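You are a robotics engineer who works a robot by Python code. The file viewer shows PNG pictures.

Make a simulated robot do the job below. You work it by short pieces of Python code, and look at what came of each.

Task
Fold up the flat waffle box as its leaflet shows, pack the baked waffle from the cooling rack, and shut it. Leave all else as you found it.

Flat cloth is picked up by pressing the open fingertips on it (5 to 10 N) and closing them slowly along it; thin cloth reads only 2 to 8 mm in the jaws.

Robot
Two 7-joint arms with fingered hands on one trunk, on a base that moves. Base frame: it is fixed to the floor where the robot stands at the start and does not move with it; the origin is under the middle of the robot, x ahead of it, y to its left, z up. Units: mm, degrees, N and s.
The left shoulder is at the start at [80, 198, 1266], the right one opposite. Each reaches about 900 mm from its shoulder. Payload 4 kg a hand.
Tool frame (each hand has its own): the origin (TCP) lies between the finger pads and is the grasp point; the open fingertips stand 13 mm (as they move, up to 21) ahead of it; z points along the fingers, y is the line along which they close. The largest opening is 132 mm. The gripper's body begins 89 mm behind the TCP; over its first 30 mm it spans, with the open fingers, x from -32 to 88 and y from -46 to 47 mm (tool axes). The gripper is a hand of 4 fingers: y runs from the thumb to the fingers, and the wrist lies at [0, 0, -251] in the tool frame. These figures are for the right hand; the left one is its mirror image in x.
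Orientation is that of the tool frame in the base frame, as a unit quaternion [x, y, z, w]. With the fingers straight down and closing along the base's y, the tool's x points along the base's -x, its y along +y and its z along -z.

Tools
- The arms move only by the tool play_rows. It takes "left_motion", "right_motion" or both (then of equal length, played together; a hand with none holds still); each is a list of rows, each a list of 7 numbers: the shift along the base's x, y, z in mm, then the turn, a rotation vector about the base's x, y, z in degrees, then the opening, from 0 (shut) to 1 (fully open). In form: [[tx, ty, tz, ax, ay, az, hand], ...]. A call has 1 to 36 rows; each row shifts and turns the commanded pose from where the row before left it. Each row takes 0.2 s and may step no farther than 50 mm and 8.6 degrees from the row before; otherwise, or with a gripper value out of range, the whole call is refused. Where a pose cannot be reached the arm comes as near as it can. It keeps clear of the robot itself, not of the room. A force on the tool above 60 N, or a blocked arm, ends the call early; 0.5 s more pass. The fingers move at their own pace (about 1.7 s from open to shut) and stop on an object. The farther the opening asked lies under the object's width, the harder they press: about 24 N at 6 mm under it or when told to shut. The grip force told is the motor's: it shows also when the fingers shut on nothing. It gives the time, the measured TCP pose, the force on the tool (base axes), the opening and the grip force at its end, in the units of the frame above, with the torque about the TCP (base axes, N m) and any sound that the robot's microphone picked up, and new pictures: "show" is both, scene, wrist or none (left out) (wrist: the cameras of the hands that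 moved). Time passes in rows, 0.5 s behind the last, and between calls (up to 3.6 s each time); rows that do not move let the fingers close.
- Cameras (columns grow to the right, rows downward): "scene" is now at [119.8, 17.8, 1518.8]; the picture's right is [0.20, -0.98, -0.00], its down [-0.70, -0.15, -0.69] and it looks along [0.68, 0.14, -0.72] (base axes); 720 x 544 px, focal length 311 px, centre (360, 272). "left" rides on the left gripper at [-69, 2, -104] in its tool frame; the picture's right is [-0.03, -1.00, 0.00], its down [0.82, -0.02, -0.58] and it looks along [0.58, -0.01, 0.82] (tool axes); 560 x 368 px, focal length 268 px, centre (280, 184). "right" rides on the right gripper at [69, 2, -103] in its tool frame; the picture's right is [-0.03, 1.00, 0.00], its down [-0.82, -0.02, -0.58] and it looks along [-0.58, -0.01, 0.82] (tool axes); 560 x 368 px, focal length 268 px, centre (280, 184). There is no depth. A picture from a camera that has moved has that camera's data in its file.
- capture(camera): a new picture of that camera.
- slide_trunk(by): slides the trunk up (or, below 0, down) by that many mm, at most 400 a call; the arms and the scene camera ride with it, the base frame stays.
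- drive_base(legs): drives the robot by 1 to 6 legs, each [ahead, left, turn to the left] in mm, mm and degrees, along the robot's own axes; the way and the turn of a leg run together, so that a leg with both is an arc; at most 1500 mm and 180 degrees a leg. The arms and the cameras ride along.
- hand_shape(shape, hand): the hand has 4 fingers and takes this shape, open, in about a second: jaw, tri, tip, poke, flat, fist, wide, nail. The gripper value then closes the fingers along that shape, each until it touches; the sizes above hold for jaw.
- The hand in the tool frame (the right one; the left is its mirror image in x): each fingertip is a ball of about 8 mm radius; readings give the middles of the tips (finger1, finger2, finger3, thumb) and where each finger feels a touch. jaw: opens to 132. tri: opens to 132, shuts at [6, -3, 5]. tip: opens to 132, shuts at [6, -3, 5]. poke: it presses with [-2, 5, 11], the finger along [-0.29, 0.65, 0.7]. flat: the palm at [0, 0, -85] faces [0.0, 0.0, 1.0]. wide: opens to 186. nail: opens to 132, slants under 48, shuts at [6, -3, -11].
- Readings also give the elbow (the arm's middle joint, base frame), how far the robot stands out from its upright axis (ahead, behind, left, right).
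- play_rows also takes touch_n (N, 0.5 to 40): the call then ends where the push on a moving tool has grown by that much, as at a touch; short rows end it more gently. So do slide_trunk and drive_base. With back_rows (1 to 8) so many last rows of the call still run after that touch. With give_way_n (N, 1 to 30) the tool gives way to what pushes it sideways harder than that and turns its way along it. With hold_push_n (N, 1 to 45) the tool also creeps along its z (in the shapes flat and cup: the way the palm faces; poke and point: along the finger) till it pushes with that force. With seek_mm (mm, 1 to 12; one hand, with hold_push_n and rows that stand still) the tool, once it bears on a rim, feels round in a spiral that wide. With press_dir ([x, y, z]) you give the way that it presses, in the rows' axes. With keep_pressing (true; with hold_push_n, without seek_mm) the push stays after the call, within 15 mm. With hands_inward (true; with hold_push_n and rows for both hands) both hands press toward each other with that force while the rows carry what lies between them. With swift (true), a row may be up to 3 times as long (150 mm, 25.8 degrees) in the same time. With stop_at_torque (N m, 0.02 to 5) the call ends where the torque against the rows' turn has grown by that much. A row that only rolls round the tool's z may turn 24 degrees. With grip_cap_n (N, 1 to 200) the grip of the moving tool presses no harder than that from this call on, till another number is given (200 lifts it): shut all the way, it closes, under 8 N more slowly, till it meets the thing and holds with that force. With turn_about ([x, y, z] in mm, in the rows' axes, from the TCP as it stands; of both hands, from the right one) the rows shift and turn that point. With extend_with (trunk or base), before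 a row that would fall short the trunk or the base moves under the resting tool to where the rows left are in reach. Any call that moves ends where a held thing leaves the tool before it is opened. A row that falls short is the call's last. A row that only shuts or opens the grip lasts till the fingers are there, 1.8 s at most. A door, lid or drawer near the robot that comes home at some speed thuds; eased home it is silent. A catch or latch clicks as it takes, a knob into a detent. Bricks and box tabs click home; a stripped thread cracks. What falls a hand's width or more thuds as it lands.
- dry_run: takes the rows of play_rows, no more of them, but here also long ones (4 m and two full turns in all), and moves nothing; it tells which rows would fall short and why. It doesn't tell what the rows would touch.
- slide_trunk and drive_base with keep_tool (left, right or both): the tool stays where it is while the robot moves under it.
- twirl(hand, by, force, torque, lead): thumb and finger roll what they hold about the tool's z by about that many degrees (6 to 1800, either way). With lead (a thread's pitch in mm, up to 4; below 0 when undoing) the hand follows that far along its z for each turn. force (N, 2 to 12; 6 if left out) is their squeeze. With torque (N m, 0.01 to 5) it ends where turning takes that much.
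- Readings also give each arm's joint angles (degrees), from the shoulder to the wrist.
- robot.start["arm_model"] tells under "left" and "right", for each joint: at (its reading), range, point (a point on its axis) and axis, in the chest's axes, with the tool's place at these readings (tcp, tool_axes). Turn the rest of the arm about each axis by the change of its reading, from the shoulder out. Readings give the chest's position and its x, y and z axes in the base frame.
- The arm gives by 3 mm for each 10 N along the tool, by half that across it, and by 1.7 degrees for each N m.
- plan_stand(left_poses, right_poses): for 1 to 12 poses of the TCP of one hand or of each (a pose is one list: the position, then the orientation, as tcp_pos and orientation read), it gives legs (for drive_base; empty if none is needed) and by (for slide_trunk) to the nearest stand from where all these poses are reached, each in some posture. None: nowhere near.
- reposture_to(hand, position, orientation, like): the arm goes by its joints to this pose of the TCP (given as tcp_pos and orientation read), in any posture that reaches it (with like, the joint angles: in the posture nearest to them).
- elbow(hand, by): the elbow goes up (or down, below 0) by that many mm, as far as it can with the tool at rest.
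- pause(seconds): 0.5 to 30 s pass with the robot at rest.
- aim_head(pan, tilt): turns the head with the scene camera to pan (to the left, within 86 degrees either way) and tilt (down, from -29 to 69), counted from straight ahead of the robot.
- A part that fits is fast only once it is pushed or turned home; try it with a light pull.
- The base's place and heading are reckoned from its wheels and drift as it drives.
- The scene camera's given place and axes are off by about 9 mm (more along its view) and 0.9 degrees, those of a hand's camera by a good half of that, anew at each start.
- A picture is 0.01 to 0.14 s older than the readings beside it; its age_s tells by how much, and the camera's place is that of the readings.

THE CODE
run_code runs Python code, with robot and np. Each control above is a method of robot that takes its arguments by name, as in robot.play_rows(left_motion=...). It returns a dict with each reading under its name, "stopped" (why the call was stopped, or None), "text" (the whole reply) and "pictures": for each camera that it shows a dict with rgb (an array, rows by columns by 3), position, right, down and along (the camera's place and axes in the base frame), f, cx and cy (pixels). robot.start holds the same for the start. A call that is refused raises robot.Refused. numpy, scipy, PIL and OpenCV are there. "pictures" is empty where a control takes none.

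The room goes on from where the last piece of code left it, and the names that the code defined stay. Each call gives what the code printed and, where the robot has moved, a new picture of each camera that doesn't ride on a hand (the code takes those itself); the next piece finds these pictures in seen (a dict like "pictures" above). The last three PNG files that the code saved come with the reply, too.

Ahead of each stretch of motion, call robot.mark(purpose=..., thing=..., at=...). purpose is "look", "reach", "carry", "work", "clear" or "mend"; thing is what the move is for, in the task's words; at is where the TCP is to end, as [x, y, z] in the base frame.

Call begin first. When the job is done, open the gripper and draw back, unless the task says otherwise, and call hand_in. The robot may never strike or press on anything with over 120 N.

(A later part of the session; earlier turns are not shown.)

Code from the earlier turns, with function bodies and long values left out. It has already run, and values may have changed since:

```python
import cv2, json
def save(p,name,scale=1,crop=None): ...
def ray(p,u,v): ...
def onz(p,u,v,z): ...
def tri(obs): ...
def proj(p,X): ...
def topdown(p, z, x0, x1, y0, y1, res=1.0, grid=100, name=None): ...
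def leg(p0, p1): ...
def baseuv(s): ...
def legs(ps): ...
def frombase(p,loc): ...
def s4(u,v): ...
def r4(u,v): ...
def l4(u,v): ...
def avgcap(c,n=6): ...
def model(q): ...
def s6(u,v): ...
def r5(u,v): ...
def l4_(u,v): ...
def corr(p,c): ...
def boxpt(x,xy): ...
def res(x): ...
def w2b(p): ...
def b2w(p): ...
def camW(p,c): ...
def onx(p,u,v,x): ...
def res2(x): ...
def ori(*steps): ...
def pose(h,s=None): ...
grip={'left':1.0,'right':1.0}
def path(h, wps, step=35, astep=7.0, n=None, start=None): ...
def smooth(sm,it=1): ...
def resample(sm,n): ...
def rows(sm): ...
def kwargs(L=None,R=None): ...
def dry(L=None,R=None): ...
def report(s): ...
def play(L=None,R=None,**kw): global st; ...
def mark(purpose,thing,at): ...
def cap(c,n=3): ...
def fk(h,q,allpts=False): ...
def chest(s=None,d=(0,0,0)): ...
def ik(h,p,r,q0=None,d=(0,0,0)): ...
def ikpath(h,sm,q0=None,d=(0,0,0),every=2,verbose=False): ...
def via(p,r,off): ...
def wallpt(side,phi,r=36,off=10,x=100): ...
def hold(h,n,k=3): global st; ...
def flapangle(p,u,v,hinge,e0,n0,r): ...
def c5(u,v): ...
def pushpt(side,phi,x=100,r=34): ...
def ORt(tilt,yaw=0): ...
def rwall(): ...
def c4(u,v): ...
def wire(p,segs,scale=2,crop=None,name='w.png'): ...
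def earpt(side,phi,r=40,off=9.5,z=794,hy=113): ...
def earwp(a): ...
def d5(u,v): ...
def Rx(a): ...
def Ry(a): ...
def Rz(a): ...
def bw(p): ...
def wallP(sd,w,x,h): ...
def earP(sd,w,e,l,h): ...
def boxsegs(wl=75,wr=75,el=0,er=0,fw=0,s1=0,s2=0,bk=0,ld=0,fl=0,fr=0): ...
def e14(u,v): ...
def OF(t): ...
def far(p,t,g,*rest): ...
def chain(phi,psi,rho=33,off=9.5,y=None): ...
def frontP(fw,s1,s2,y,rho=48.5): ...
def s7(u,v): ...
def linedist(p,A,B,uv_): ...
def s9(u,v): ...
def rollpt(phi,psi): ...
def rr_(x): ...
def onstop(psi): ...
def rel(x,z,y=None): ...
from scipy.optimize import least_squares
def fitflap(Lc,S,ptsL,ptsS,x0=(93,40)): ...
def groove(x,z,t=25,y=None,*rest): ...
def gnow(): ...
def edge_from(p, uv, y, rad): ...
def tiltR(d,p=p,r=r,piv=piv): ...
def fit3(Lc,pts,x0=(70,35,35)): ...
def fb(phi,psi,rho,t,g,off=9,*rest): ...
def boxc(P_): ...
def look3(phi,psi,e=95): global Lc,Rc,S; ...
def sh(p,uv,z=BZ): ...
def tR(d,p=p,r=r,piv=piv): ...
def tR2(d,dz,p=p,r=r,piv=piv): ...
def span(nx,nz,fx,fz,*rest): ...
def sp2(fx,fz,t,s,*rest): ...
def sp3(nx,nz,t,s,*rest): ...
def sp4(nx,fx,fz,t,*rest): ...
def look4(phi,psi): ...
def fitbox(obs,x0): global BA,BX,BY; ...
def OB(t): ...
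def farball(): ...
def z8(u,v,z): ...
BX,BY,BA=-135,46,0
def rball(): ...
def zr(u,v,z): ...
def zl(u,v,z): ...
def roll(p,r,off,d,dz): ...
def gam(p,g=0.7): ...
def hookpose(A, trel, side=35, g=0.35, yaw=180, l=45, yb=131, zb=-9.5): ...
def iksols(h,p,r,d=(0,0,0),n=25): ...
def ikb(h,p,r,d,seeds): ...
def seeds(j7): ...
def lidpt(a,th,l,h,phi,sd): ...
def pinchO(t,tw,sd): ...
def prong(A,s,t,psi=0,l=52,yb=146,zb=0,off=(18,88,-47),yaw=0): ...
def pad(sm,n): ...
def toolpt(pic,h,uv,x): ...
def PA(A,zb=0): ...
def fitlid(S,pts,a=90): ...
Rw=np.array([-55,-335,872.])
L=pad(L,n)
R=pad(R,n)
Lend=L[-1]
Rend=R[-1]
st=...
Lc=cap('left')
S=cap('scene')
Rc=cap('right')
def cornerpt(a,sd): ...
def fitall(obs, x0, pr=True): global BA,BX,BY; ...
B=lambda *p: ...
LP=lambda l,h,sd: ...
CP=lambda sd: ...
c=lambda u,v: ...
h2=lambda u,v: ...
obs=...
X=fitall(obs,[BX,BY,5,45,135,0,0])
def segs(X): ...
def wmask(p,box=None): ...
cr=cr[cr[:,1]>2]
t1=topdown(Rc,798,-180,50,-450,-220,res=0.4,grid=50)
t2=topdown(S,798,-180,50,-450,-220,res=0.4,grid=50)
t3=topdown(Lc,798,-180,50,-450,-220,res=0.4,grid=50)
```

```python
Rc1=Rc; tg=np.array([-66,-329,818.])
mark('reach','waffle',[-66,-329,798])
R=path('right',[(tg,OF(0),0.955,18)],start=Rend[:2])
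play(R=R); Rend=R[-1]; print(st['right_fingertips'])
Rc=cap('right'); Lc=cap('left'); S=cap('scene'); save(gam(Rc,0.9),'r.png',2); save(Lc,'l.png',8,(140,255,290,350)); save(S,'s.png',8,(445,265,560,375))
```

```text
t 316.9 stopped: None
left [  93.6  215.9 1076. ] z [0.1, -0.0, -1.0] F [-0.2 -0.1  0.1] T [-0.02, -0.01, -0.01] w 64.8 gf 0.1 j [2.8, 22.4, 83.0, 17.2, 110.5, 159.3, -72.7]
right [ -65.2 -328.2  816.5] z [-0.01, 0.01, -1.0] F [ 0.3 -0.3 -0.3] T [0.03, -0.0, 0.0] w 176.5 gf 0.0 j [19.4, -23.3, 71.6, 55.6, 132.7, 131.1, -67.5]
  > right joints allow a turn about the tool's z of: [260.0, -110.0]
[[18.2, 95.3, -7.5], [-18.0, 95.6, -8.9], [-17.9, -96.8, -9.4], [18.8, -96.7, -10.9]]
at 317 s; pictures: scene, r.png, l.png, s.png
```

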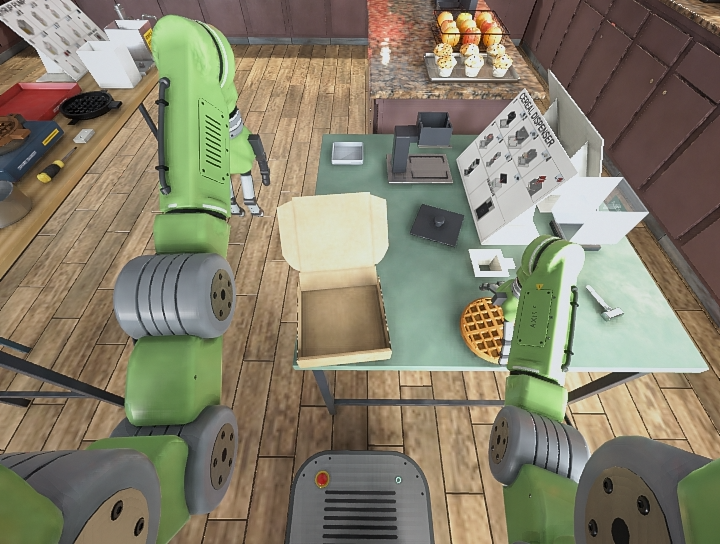

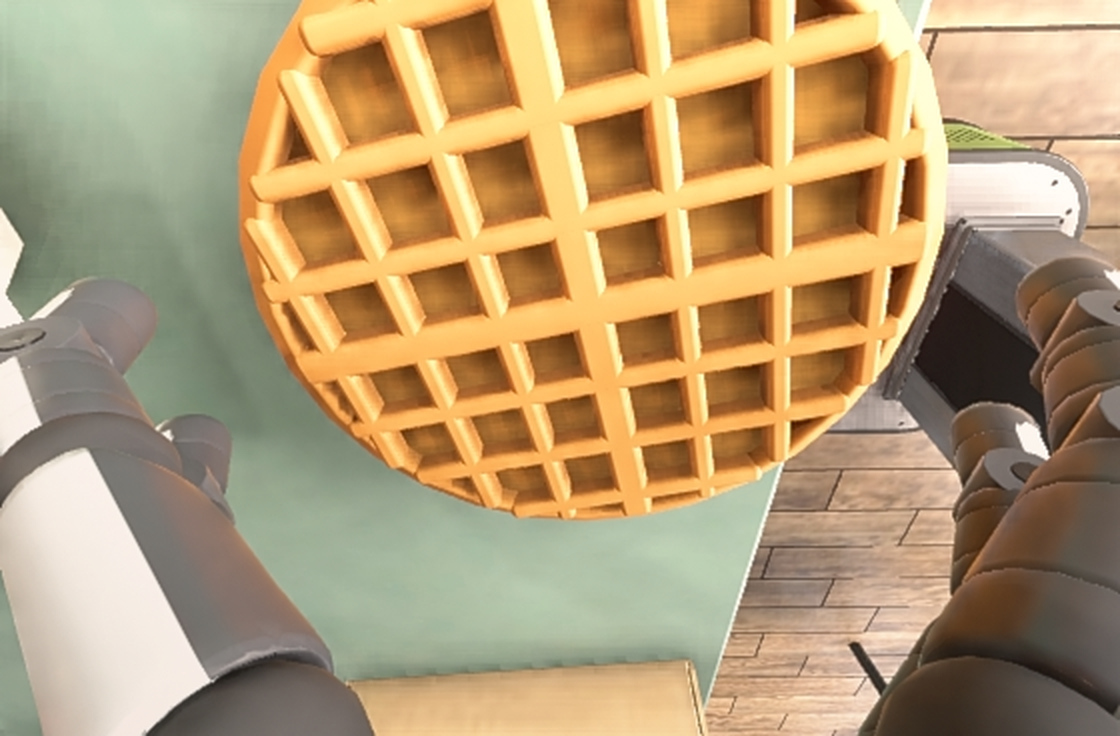

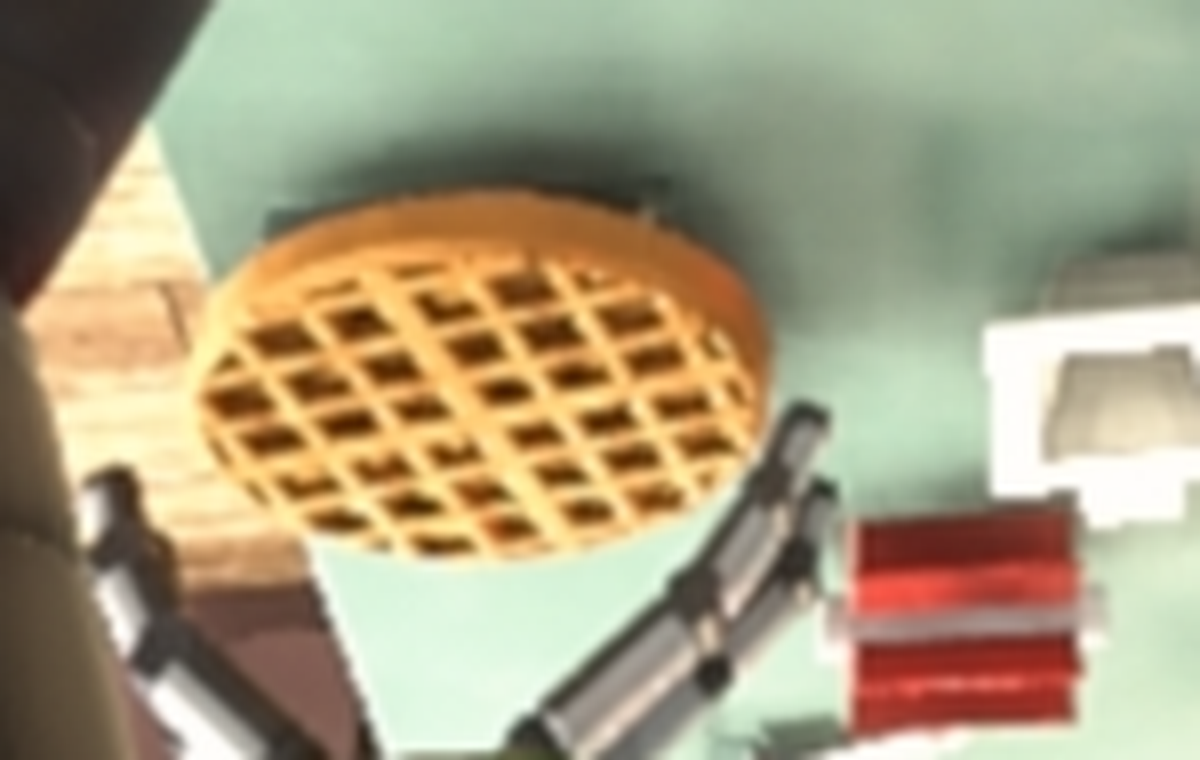

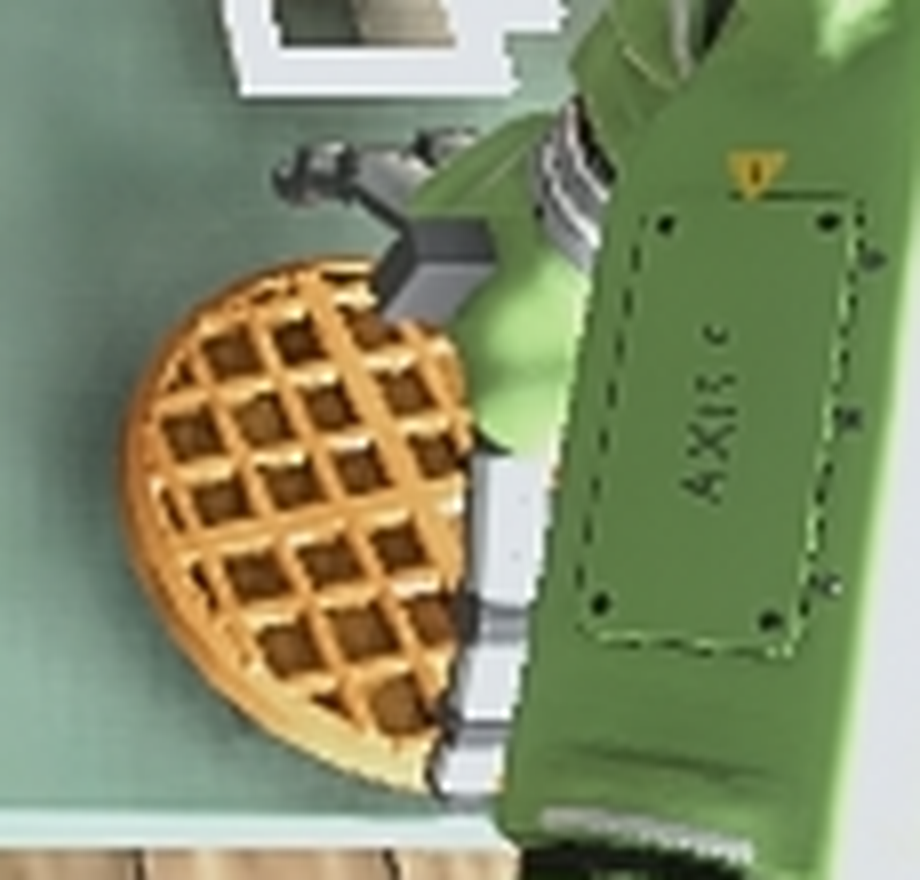

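```python
def td(p,z): return topdown(p,z,-135,5,-380,-260,res=0.5,grid=0).astype(np.float32).mean(2)
for z in (790,794,798,801,804,807,810):
    a,b=td(Rc1,z),td(Rc,z)
    wm=np.eye(2,3,dtype=np.float32)
    try:
        cc,wm=cv2.findTransformECC(a,b,wm,cv2.MOTION_AFFINE,(3,100,1e-6),None,5)
        print(z,round(cc,3),wm.round(3).tolist())
    except Exception as e: print(z,'x')
for nm,u1,u2 in [('rib end L',(428,45),(303,35)),('rib end L2',(380,157),(253,188)),('rib end R',(816,42),(878,25)),('rib R2',(852,122),(924,137)),('centre',(612,243),(582,312))]:
    print(nm,tri([(Rc1,u1[0]/2,u1[1]/2),(Rc,u2[0]/2,u2[1]/2)]))
cr2=wmask(Rc); cr2=cr2[(cr2[:,1]>2)&(cr2[:,0]<480)]
for z in (785,790,795,800,805):
  for p_,c_ in((Rc1,cr),(Rc,cr2)):
    P_=np.array([onz(p_,u+.5,v+.5,z)[:2] for u,v in c_])
    o=least_squares(lambda v:np.linalg.norm(P_-v[:2],axis=1)-v[2],[-65,-335,85],loss='soft_l1'); print(z,o.x.round(1),np.std(o.fun).round(2),end=' | ')
  print()
print(toolpt(Rc,'right',(20/2,338/2),27),toolpt(Rc,'right',(1024/2,471/2),-9))
```

```text
790 0.978 [[1.0269999504089355, 0.0, -4.198999881744385], [0.0020000000949949026, 1.0240000486373901, -3.763000011444092]]
794 0.978 [[1.0180000066757202, 0.0, -1.9930000305175781], [0.0010000000474974513, 1.0140000581741333, -1.9270000457763672]]
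798 0.972 [[1.0080000162124634, 0.0, 0.33899998664855957], [0.0010000000474974513, 1.003999948501587, -0.024000000208616257]]
801 0.973 [[1.0, 0.0, 2.2320001125335693], [0.0010000000474974513, 0.996999979019165, 1.3949999809265137]]
804 0.972 [[0.9919999837875366, 0.0, 4.129000186920166], [0.0010000000474974513, 0.9890000224113464, 2.8350000381469727]]
807 0.97 [[0.984000027179718, -0.0, 6.1519999504089355], [0.0010000000474974513, 0.9800000190734863, 4.348999977111816]]
810 0.968 [[0.9750000238418579, -0.0, 8.246999740600586], [0.0010000000474974513, 0.972000002861023, 5.794000148773193]]
rib end L (array([ -12.7, -391.7,  801.5]), [0.0, 0.0])
rib end L2 (array([   8. , -362.4,  800.3]), [0.5, 0.5])
rib end R (array([-117.8, -390.4,  809.6]), [0.4, 0.4])
rib R2 (array([-136.7, -369.4,  803. ]), [0.9, 0.9])
centre (array([ -65.1, -336.3,  812.8]), [0.2, 0.2])
785 [ -66.7 -321.4   91.7] 1.84 | 785 [ -71.  -309.3   94. ] 14.14 | 
790 [ -66.3 -323.6   89.3] 1.79 | 790 [ -70.7 -312.5   90.5] 13.61 | 
795 [ -65.9 -325.8   86.9] 1.74 | 795 [ -70.4 -315.8   87.1] 13.09 | 
800 [ -65.4 -328.    84.5] 1.69 | 800 [ -70.  -319.    83.6] 12.56 | 
805 [ -65.  -330.2   82.1] 1.64 | 805 [ -69.7 -322.3   80.2] 12.04 | 
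[ 27.  -88.6 -35.1] [ -9.   84.7 -31.8]
at 317 s; pictures: none, as the robot has not moved
```

```python
man=np.array([(240,200),(262,65),(283,355),(420,485),(600,519),(775,468),(880,378),(946,200),(925,50),(298,3)])/2
for z in (790,795,800,805):
    P_=np.array([onz(Rc,u,v,z)[:2] for u,v in man])
    o=least_squares(lambda v:np.linalg.norm(P_-v[:2],axis=1)-v[2],[-65,-335,85],loss='soft_l1'); print(z,o.x.round(1),np.std(o.fun).round(2))
tg=np.array([-66,-329,791.])
R=path('right',[(tg+[0,0,12],OF(0),0.985,8),(tg,OF(0),0.98,6)],start=Rend[:2])
play(R=R,touch_n=3); Rend=R[-1]
if st['stopped'] is None:
    R=path('right',[(None,None,0.8,5,4),(None,None,0.8,5,3)],start=Rend[:2])
    play(R=R,grip_cap_n=14); Rend=R[-1]
print(st['right_fingertips'])
Rc=cap('right'); Lc=cap('left'); save(gam(Rc,0.9),'r.png',2); save(Lc,'l.png',8,(140,255,290,350))
```

```text
790 [ -68.  -324.9   92.7] 0.56
795 [ -67.8 -327.7   89.2] 0.54
800 [ -67.6 -330.5   85.6] 0.52
805 [ -67.3 -333.3   82.1] 0.5
t 318.4 stopped: None
left [  93.7  215.8 1076. ] z [0.1, -0.0, -1.0] F [-0.6  0.4  0. ] T [-0.0, -0.03, 0.02] w 64.8 gf 0.1 j [2.8, 22.4, 83.0, 17.2, 110.5, 159.3, -72.7]
right [ -67.1 -329.5  791.5] z [-0.0, 0.01, -1.0] F [ 0.7  0.2 -0.1] T [-0.01, 0.02, 0.02] w 181.7 gf 0.0 j [19.4, -22.0, 66.9, 56.1, 135.8, 126.3, -64.4]
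  > right joints allow a turn about the tool's z of: [250.0, -110.0]
t 320.8 stopped: None
left [  93.4  216.1 1076. ] z [0.1, -0.0, -1.0] F [ 0.5 -0.2 -0.1] T [-0.02, 0.0, -0.03] w 64.8 gf 0.1 j [2.8, 22.4, 83.0, 17.2, 110.5, 159.2, -72.7]
right [ -67.  -327.4  791.4] z [-0.0, 0.01, -1.0] F [-0.6  0.3  2.8] T [0.02, -0.08, -0.02] w 165.8 gf 14.0 j [19.5, -22.0, 67.1, 56.0, 135.6, 126.6, -64.7]
  > left_mean force: [0.01, 0.13, 0.07]
  > right_mean force: [-0.26, -0.2, 1.31]
  > right_touch: [[18.9, 84.5, -10.2], [-18.1, 82.6, -9.6], [-16.2, -84.5, -9.7], [17.6, -82.9, -10.8]]
  > right joints allow a turn about the tool's z of: [250.0, -110.0]
[[17.7, 90.5, -4.4], [-16.8, 88.2, -4.4], [-18.1, -90.9, -4.5], [18.9, -88.5, -4.4]]
at 321 s; pictures: scene, r.png, l.png
```

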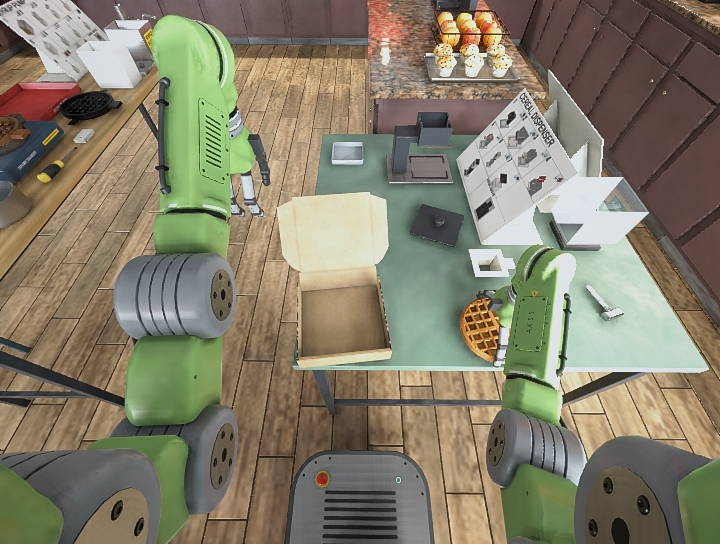

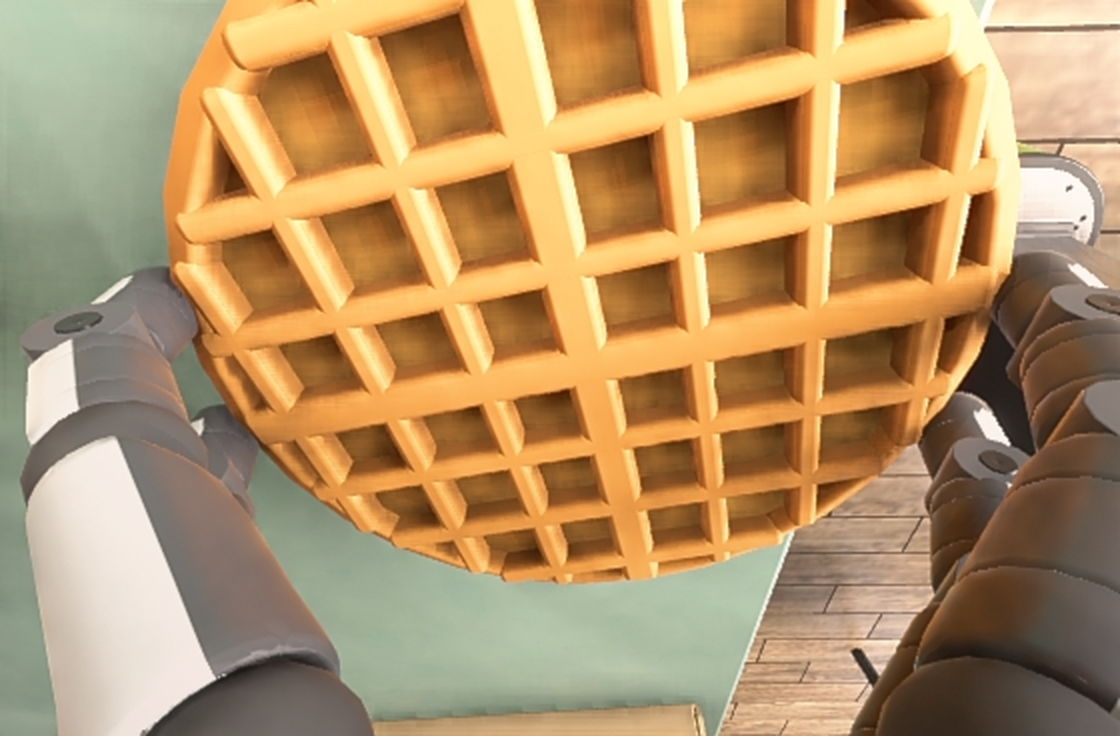

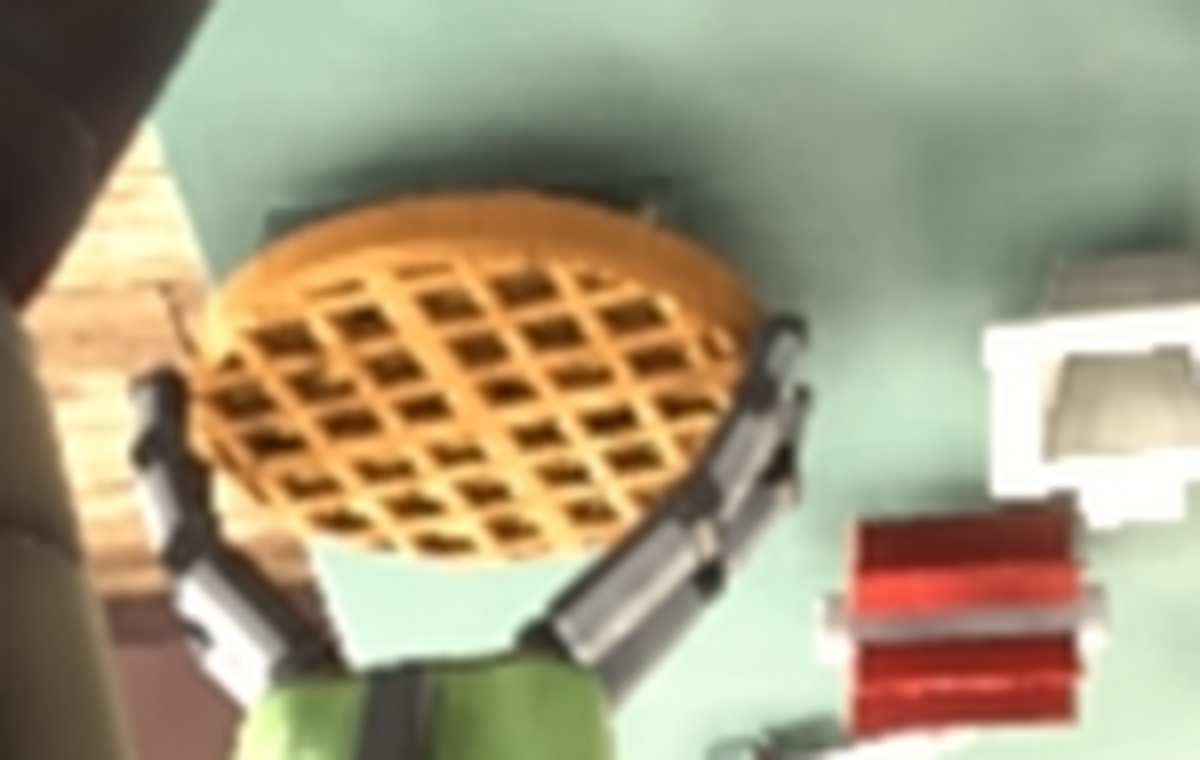

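```python
Rc2=Rc
ctr=bw([108,0,0])
mark('carry','waffle',[ctr[0],ctr[1],778])
R=path('right',[(tg+[0,0,8],None,None,4),(tg+[0,0,20],None,None,6),(None,None,None,5,2)],start=Rend[:2])
play(R=R); Rend=R[-1]; print(st['right_fingertips'])
Rc=cap('right'); Lc=cap('left'); save(gam(Rc,0.9),'r.png',2); save(Lc,'l.png',8,(140,255,290,350))
a=Rc2['rgb'].astype(np.float32).mean(2)[20:240,150:440]; b=Rc['rgb'].astype(np.float32).mean(2)[20:240,150:440]
print(cv2.findTransformECC(a,b,np.eye(2,3,dtype=np.float32),cv2.MOTION_AFFINE,(3,100,1e-6),None,5))
```

```text
t 322.1 stopped: None
left [  93.7  215.7 1075.9] z [0.1, -0.0, -1.0] F [-0.3  0.2  0.1] T [-0.01, 0.03, 0.03] w 64.8 gf 0.0 j [2.8, 22.4, 83.0, 17.2, 110.5, 159.3, -72.7]
right [ -64.9 -329.2  809.9] z [-0.01, 0.01, -1.0] F [-1.1  1.4 -0.7] T [0.0, 0.0, 0.01] w 166.4 gf 14.3 j [19.5, -22.5, 70.3, 55.5, 133.2, 130.4, -67.1]
  > left_mean force: [0.12, -0.3, 0.29]
  > right_mean force: [0.51, -0.23, -1.01]
  > right_touch: [[18.9, 84.1, -10.0], [-17.8, 82.8, -9.5], [-15.6, -83.5, -10.4], [18.7, -82.4, -11.3]]
  > right joints allow a turn about the tool's z of: [260.0, -110.0]
[[17.7, 90.5, -4.4], [-16.8, 88.2, -4.4], [-18.1, -90.9, -4.5], [18.9, -88.5, -4.4]]
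(0.995267501861113, array([[ 1. , -0. ,  0.4],
       [ 0. ,  1. , -0.2]], dtype=float32))
at 322 s; pictures: scene, r.png, l.png
```

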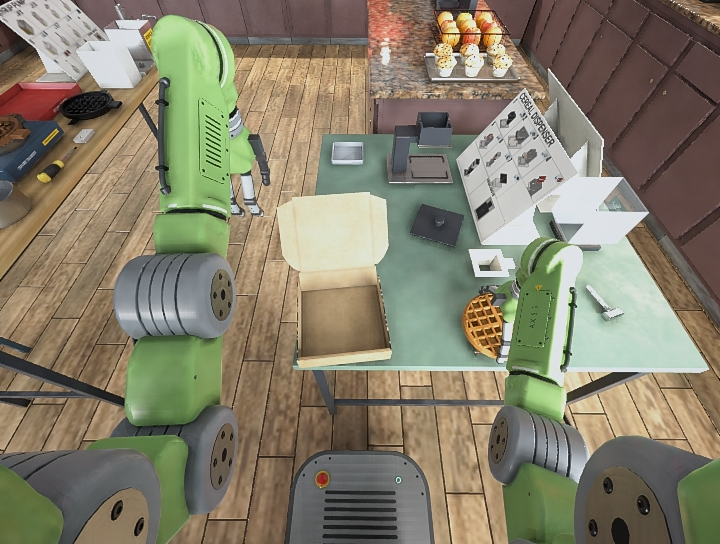

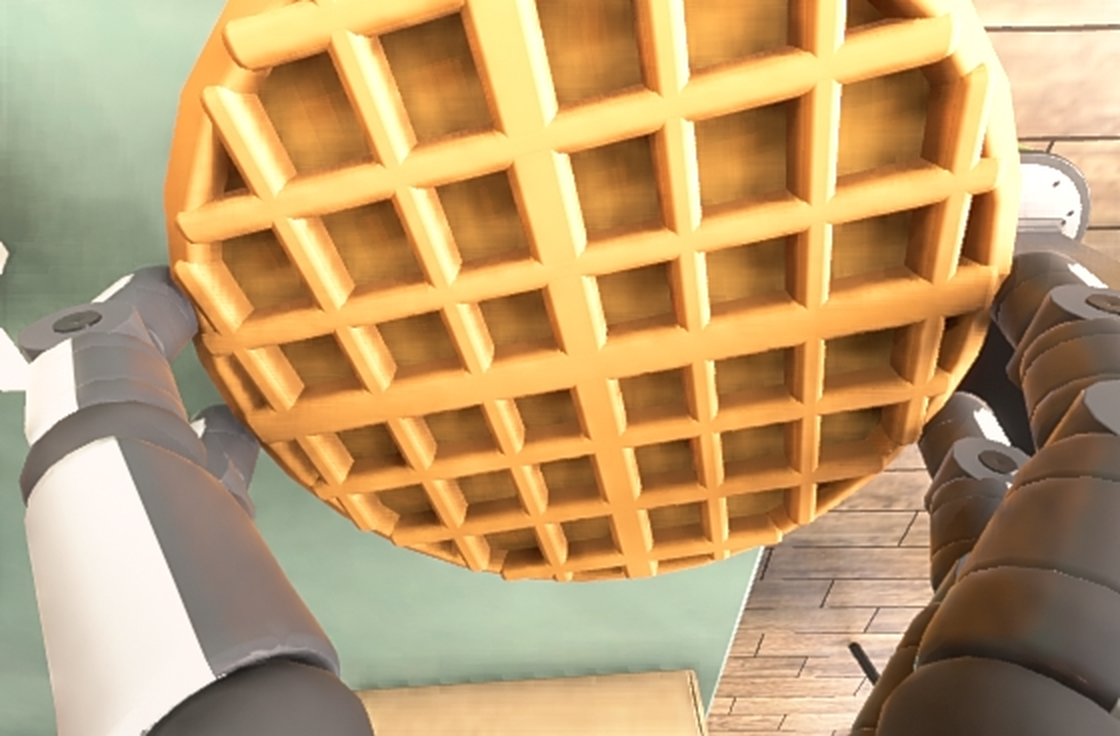

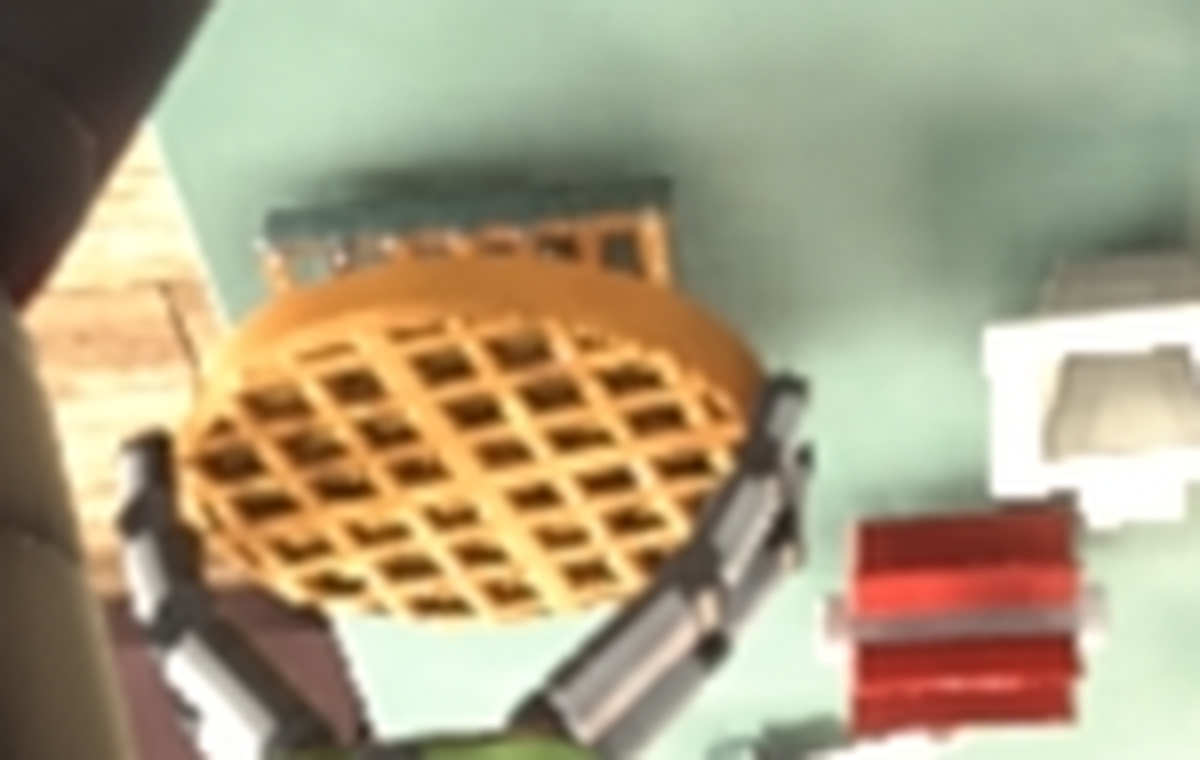

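```python
ctr=bw([107,0,0]); Ow=ori(('z',45+BA))
cx,cy=ctr[:2]
R=path('right',[(np.array([-60,-290,848]),ori(('z',85)),None,22),(np.array([-44,-40,856]),ori(('z',58)),None,32),(np.array([cx,cy,845]),Ow,None,22),(np.array([cx,cy,788]),Ow,None,12)],start=Rend[:2])
R=smooth(R,1)
for a in R: print(boxc(a[0]),end='; ')
dry(R=R)
play(R=R); Rend=R[-1]
if st['stopped'] is None:
    R=path('right',[(np.array([cx,cy,766]),Ow,None,2.5)],start=Rend[:2])
    play(R=R,touch_n=2.0)
print(st['right_fingertips'])
Rc=cap('right'); Lc=cap('left'); save(gam(Rc,0.9),'r.png',2); save(Lc,'l.png',2)
```

```text
[  37.6 -372.6   49.5]; [  40.9 -359.9   61.8]; [  44.2 -347.2   74.2]; [  48.  -329.9   83.7]; [  52.7 -303.6   87.5]; [  57.9 -272.7   88.5]; [  63.1 -241.8   89.5]; [  68.2 -210.9   90.5]; [  73.4 -180.    91.5]; [  78.6 -149.2   92.5]; [  83.8 -118.3   93.5]; [ 88.6 -90.7  93.7]; [ 92.6 -69.9  92.3]; [ 96.2 -52.4  90.1]; [ 99.8 -35.   87.9]; [103.4 -17.5  85.7]; [106.1  -4.4  81.2]; [107.   -0.   72.1]; [107.   -0.   60.7]; [107.   -0.   49.3]; [107.   -0.   37.9]; [107.   -0.   26.5]; every row is in reach
right fingertips at the last pose, as now bent (base frame): [[547.0, -87.0, 792.0], [527.0, -57.0, 791.0], [673.0, 47.0, 792.0], [693.0, 16.0, 791.0]]
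t 326.8 stopped: None
left [  94.3  217.9 1075.6] z [0.1, -0.0, -1.0] F [0.4 0.4 0. ] T [0.04, -0.02, 0.01] w 64.8 gf 0.1 j [2.8, 22.3, 83.2, 17.2, 110.5, 159.3, -72.7]
right [-32.3  50.1 787.1] z [0.0, 0.01, -1.0] F [ 1.   0.2 -1.3] T [-0.02, 0.01, 0.0] w 165.5 gf 14.3 j [-32.3, 6.3, 36.4, 60.8, 133.8, 129.4, 24.3]
  > right_touch: [[18.9, 84.0, -9.5], [-17.9, 82.1, -8.9], [-15.7, -84.3, -10.5], [19.3, -83.3, -10.2]]
  > right joints allow a turn about the tool's z of: [150.0, -210.0]
t 328.6 stopped: stopped in row 7 (right hand): the force on the tool changed by as much as was asked; the commanded pose now lies on the row's line, as far along as the tool got
left [  94.4  217.9 1075.6] z [0.1, -0.0, -1.0] F [-0.3  0.4  0. ] T [-0.02, -0.01, -0.02] w 64.8 gf 0.1 j [2.8, 22.3, 83.1, 17.2, 110.5, 159.3, -72.7]
right [-33.8  51.  776.1] z [0.0, 0.01, -1.0] F [-1.   0.1 -0.4] T [0.08, 0.04, -0.01] w 166.0 gf 13.8 j [-32.5, 6.8, 34.5, 60.7, 135.5, 126.8, 26.1]
  > right_touch: [[18.8, 82.5, -8.9], [-18.0, 82.0, -8.9], [-16.3, -83.8, -10.1], [18.4, -83.6, -10.1]]
  > right joints allow a turn about the tool's z of: [150.0, -210.0]
  > stopped in row 7 (right hand): the force on the tool changed by as much as was asked; the commanded pose now lies on the row's line, as far along as the tool got
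[[17.7, 90.5, -4.4], [-17.9, 88.8, -4.0], [-18.1, -90.9, -4.5], [18.9, -88.5, -4.4]]
at 329 s; pictures: scene, r.png, l.png
```

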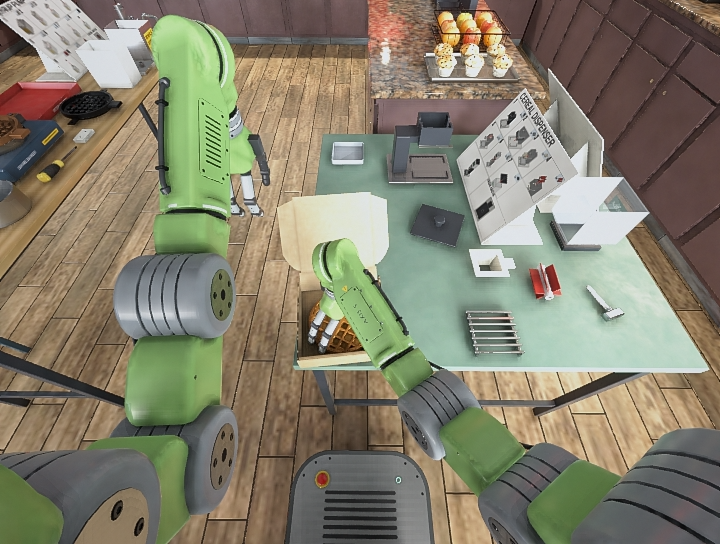

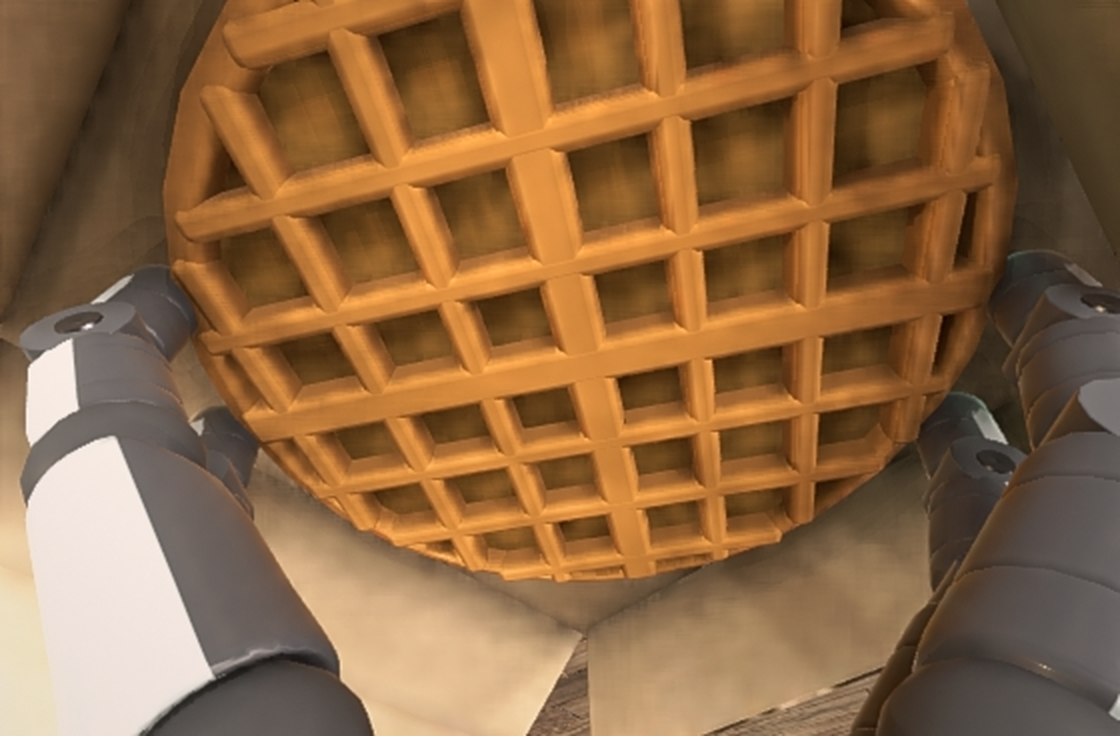

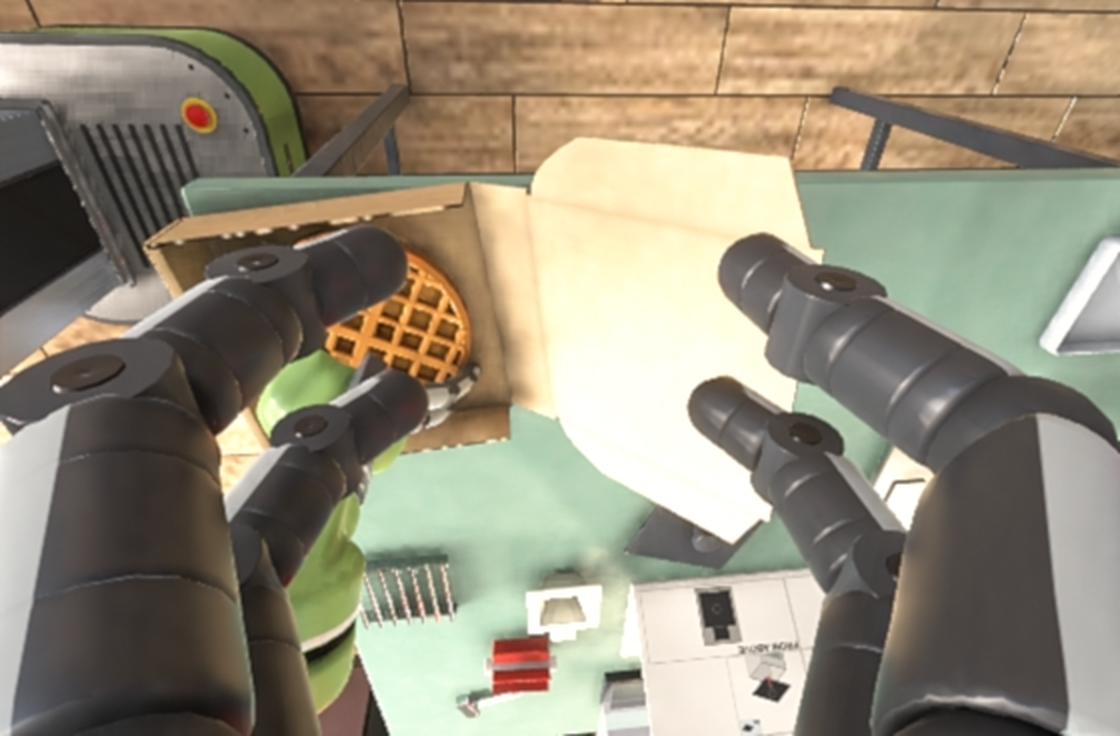

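```python
def lidframe(a,th):
    u=Rz(BA)@np.array([-np.cos(np.radians(th)),0,np.sin(np.radians(th))]); n=Rz(BA)@np.array([-np.sin(np.radians(th)),0,-np.cos(np.radians(th))]); return u,n   # along, inner normal
H0,L0=27,168
def tipy(g): return 8+93*g
u_,n_=lidframe(X[3],X[4]); P0=lidpt(X[3],X[4],L0,H0,X[5],1); print(P0,u_,n_)
O=OB(4); gL=0.2
def tcpL(mid,O): return mid-O.apply([18,0,5])
preL=tcpL(P0+u_*38+[0,0,6],O)
print(preL, tcpL(P0,O))
mark('reach','lid flap (left)',tcpL(P0,O))
L=path('left',[(preL+[-12,0,45],O,gL,28),(preL,O,gL,16)],start=Lend[:2]); L=smooth(L,1)
pr=pose('right')[0]
R=path('right',[(pr+[0,0,-4.5],Ow,None,1.5)],start=(pr,Ow))
n=max(len(L),len(R)); L=pad(L,n);R=pad(R,n)
dry(L+path('left',[(tcpL(P0,O),O,gL,16)],start=L[-1][:2])[1:])
print(ikpath('left',L,every=2,verbose=True))
```

```text
[209.4 205.  920.5] [0.7 0.1 0.7] [-0.7 -0.1  0.7]
[232.7 225.5 959.5] [207.2 222.9 925.5]
every row is in reach
left fingertips at the last pose, as now bent (base frame): [[480.0, 222.0, 919.0], [516.0, 216.0, 919.0], [529.0, 295.0, 924.0], [494.0, 302.0, 924.0]]
[  95.  215. 1075.] [  3.  22.  82.  18. 111. 159. -72.] 0.0
[ 136.9  218.5 1051.5] [  3.  33.  63.  23. 117. 151. -63.] 0.0
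[ 178.8  222.  1028. ] [  3.  46.  43.  24. 125. 141. -53.] 0.0
[ 216.5  225.1 1003.7] [  3.  63.  21.  22. 135. 127. -41.] 0.0
[228.7 225.5 974.5] [  3.  70.   9.  21. 140. 117. -36.] 0.0
[232.7 225.5 959.5] [  3.  74.   2.  20. 143. 112. -33.] 0.0
(array([  2.9,  74. ,   1.9,  19.8, 143.2, 111.9, -32.8]), np.float64(0.016575665362557272))
at 329 s; pictures: scene
```

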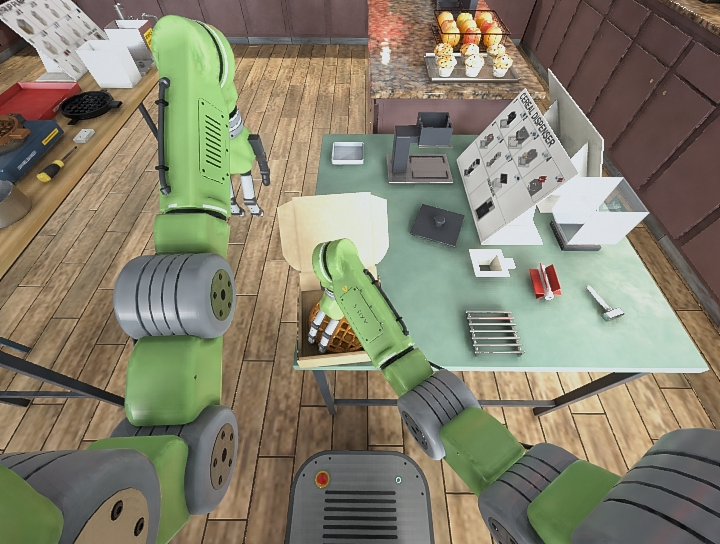

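```python
play(L,R); Lend=L[-1]; Rend=R[-1]; print(st['left_fingertips'])
Lc=cap('left'); S=cap('scene')
wire(Lc,segs(X),2,None,'l.png'); wire(S,segs(X),4,(200,130,440,400),'s.png')
```

```text
t 331.6 stopped: None
left [234.3 227.6 960.5] z [0.07, 0.0, -1.0] F [ 0.6 -0.4  0.5] T [-0.0, 0.01, -0.01] w 36.7 gf 0.0 j [3.1, 73.6, 1.8, 20.9, 143.0, 112.8, -33.9]
right [-33.   51.8 774.8] z [0.0, 0.01, -1.0] F [ 0.8 -0.6  7.4] T [0.01, 0.09, 0.01] w 165.4 gf 13.9 j [-32.4, 6.9, 34.1, 60.7, 135.8, 126.2, 26.4]
  > right_touch: [[19.5, 83.2, -10.1], [-18.2, 81.3, -9.0], [-16.2, -83.2, -10.7], [18.8, -83.7, -11.6]]
  > left joints allow a turn about the tool's z of: [140.0, -200.0]
  > right joints allow a turn about the tool's z of: [150.0, -210.0]
[[-17.6, 26.5, 5.6], [17.6, 25.8, 4.5], [18.6, -25.6, 5.9], [-18.7, -27.1, 5.0]]
at 332 s; pictures: scene, l.png, s.png
```

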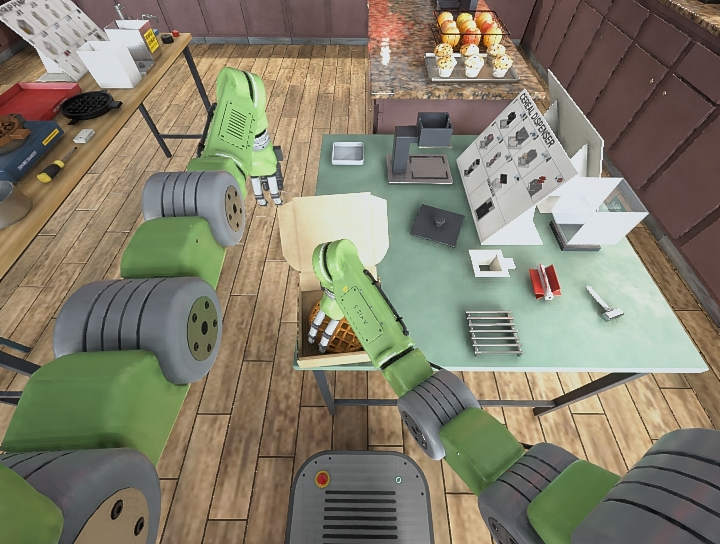

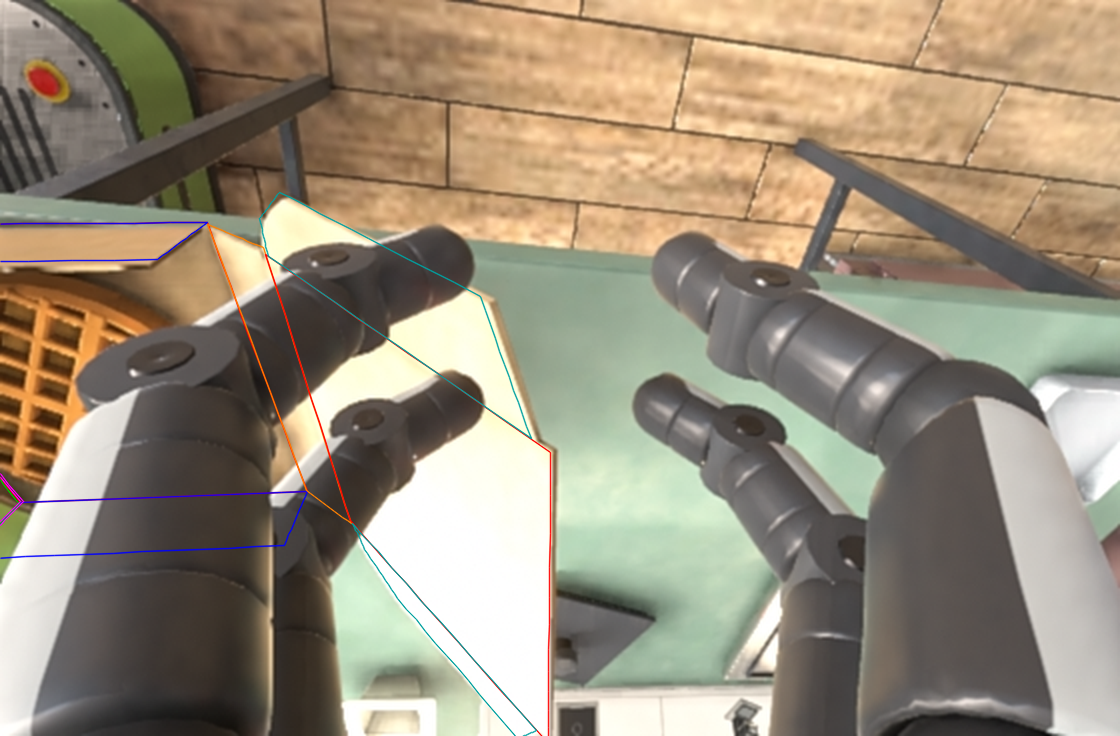

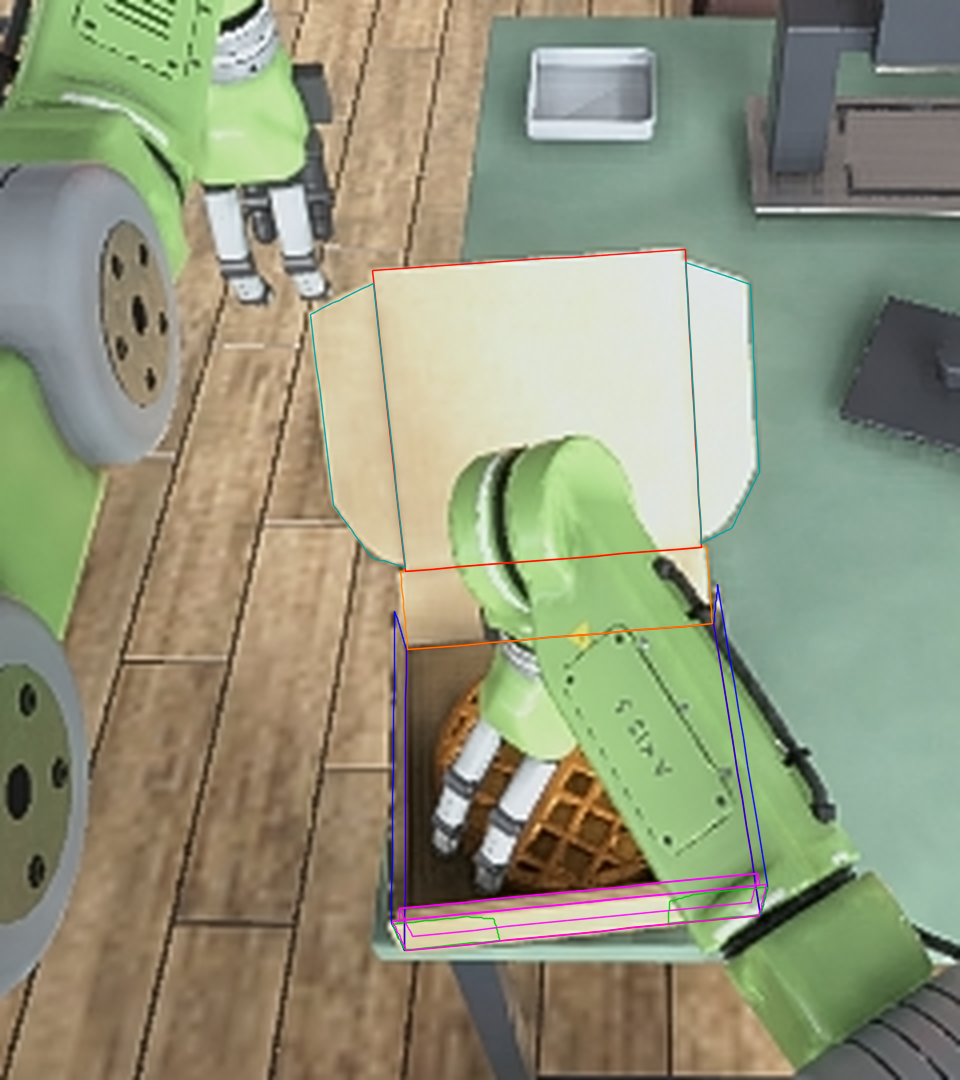

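```python
def aof(th): return np.interp(th,[92,132.5],[68,38.8])
bias=np.array([0,-1.5,0])
L=path('left',[(tcpL(P0+[2,0,-1],O)+bias,O,gL,11)],start=Lend[:2])
for i,th in enumerate(np.linspace(132.5,92,11)[1:]):
    f=(i+1)/10; Oi=OB(4-3*f); gi=gL*(1-0.45*f)
    P_=lidpt(aof(th),th,L0,H0,0,1)
    L.append((tcpL(P_,Oi)+bias,Oi,gi))
L+= [(L[-1][0],L[-1][1],0.0)]*4
mark('work','lid: raise upright',L[-1][0])
dry(L)
play(L); Lend=L[-1]; print(st['left_fingertips'],farball())
Lc=cap('left'); S=cap('scene'); X1=X.copy(); X1[3:]=[68,92,0,0]
wire(Lc,segs(X1),2,None,'l.png'); wire(S,segs(X1),4,(200,130,440,400),'s.png')
```

```text
every row is in reach
left fingertips at the last pose, as now bent (base frame): [[463.0, 108.0, 980.0], [499.0, 102.0, 980.0], [507.0, 154.0, 980.0], [472.0, 161.0, 981.0]]
t 336.5 stopped: None
left [ 76.8 210.2 985.1] z [0.01, 0.0, -1.0] F [-0.  -0.3 -3. ] T [0.1, 0.03, 0.0] w 0.4 gf 24.3 j [1.8, 13.4, 74.4, 27.6, 115.0, 153.5, -60.3]
right [-33.1  51.8 774.6] z [0.0, 0.01, -1.0] F [ 0.  -0.4  8.2] T [-0.01, 0.04, -0.02] w 166.5 gf 14.0 j [-32.4, 8.6, 30.2, 63.3, 135.4, 126.9, 26.0]
  > left_mean force: [0.19, 0.05, -1.11]
  > left_touch: [-, [17.9, 0.8, 3.6], [19.4, -2.2, 3.7], -]
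  > right_mean force: [-0.04, -0.75, 6.65]
  > right_touch: [[19.0, 82.7, -10.3], [-18.1, 82.2, -9.8], [-16.5, -83.9, -10.5], [18.1, -83.1, -11.2]]
  > left joints allow a turn about the tool's z of: [120.0, -240.0]
[[-17.9, 5.3, 4.4], [18.4, 5.9, 4.6], [18.0, -7.5, 3.2], [-18.2, -3.6, 4.1]] [[229.5 167.1 219.2]
 [228.7 130.8 218.9]
 [242.1 131.1 220.4]
 [238.4 167.3 219.5]]
at 337 s; pictures: scene, l.png, s.png
```

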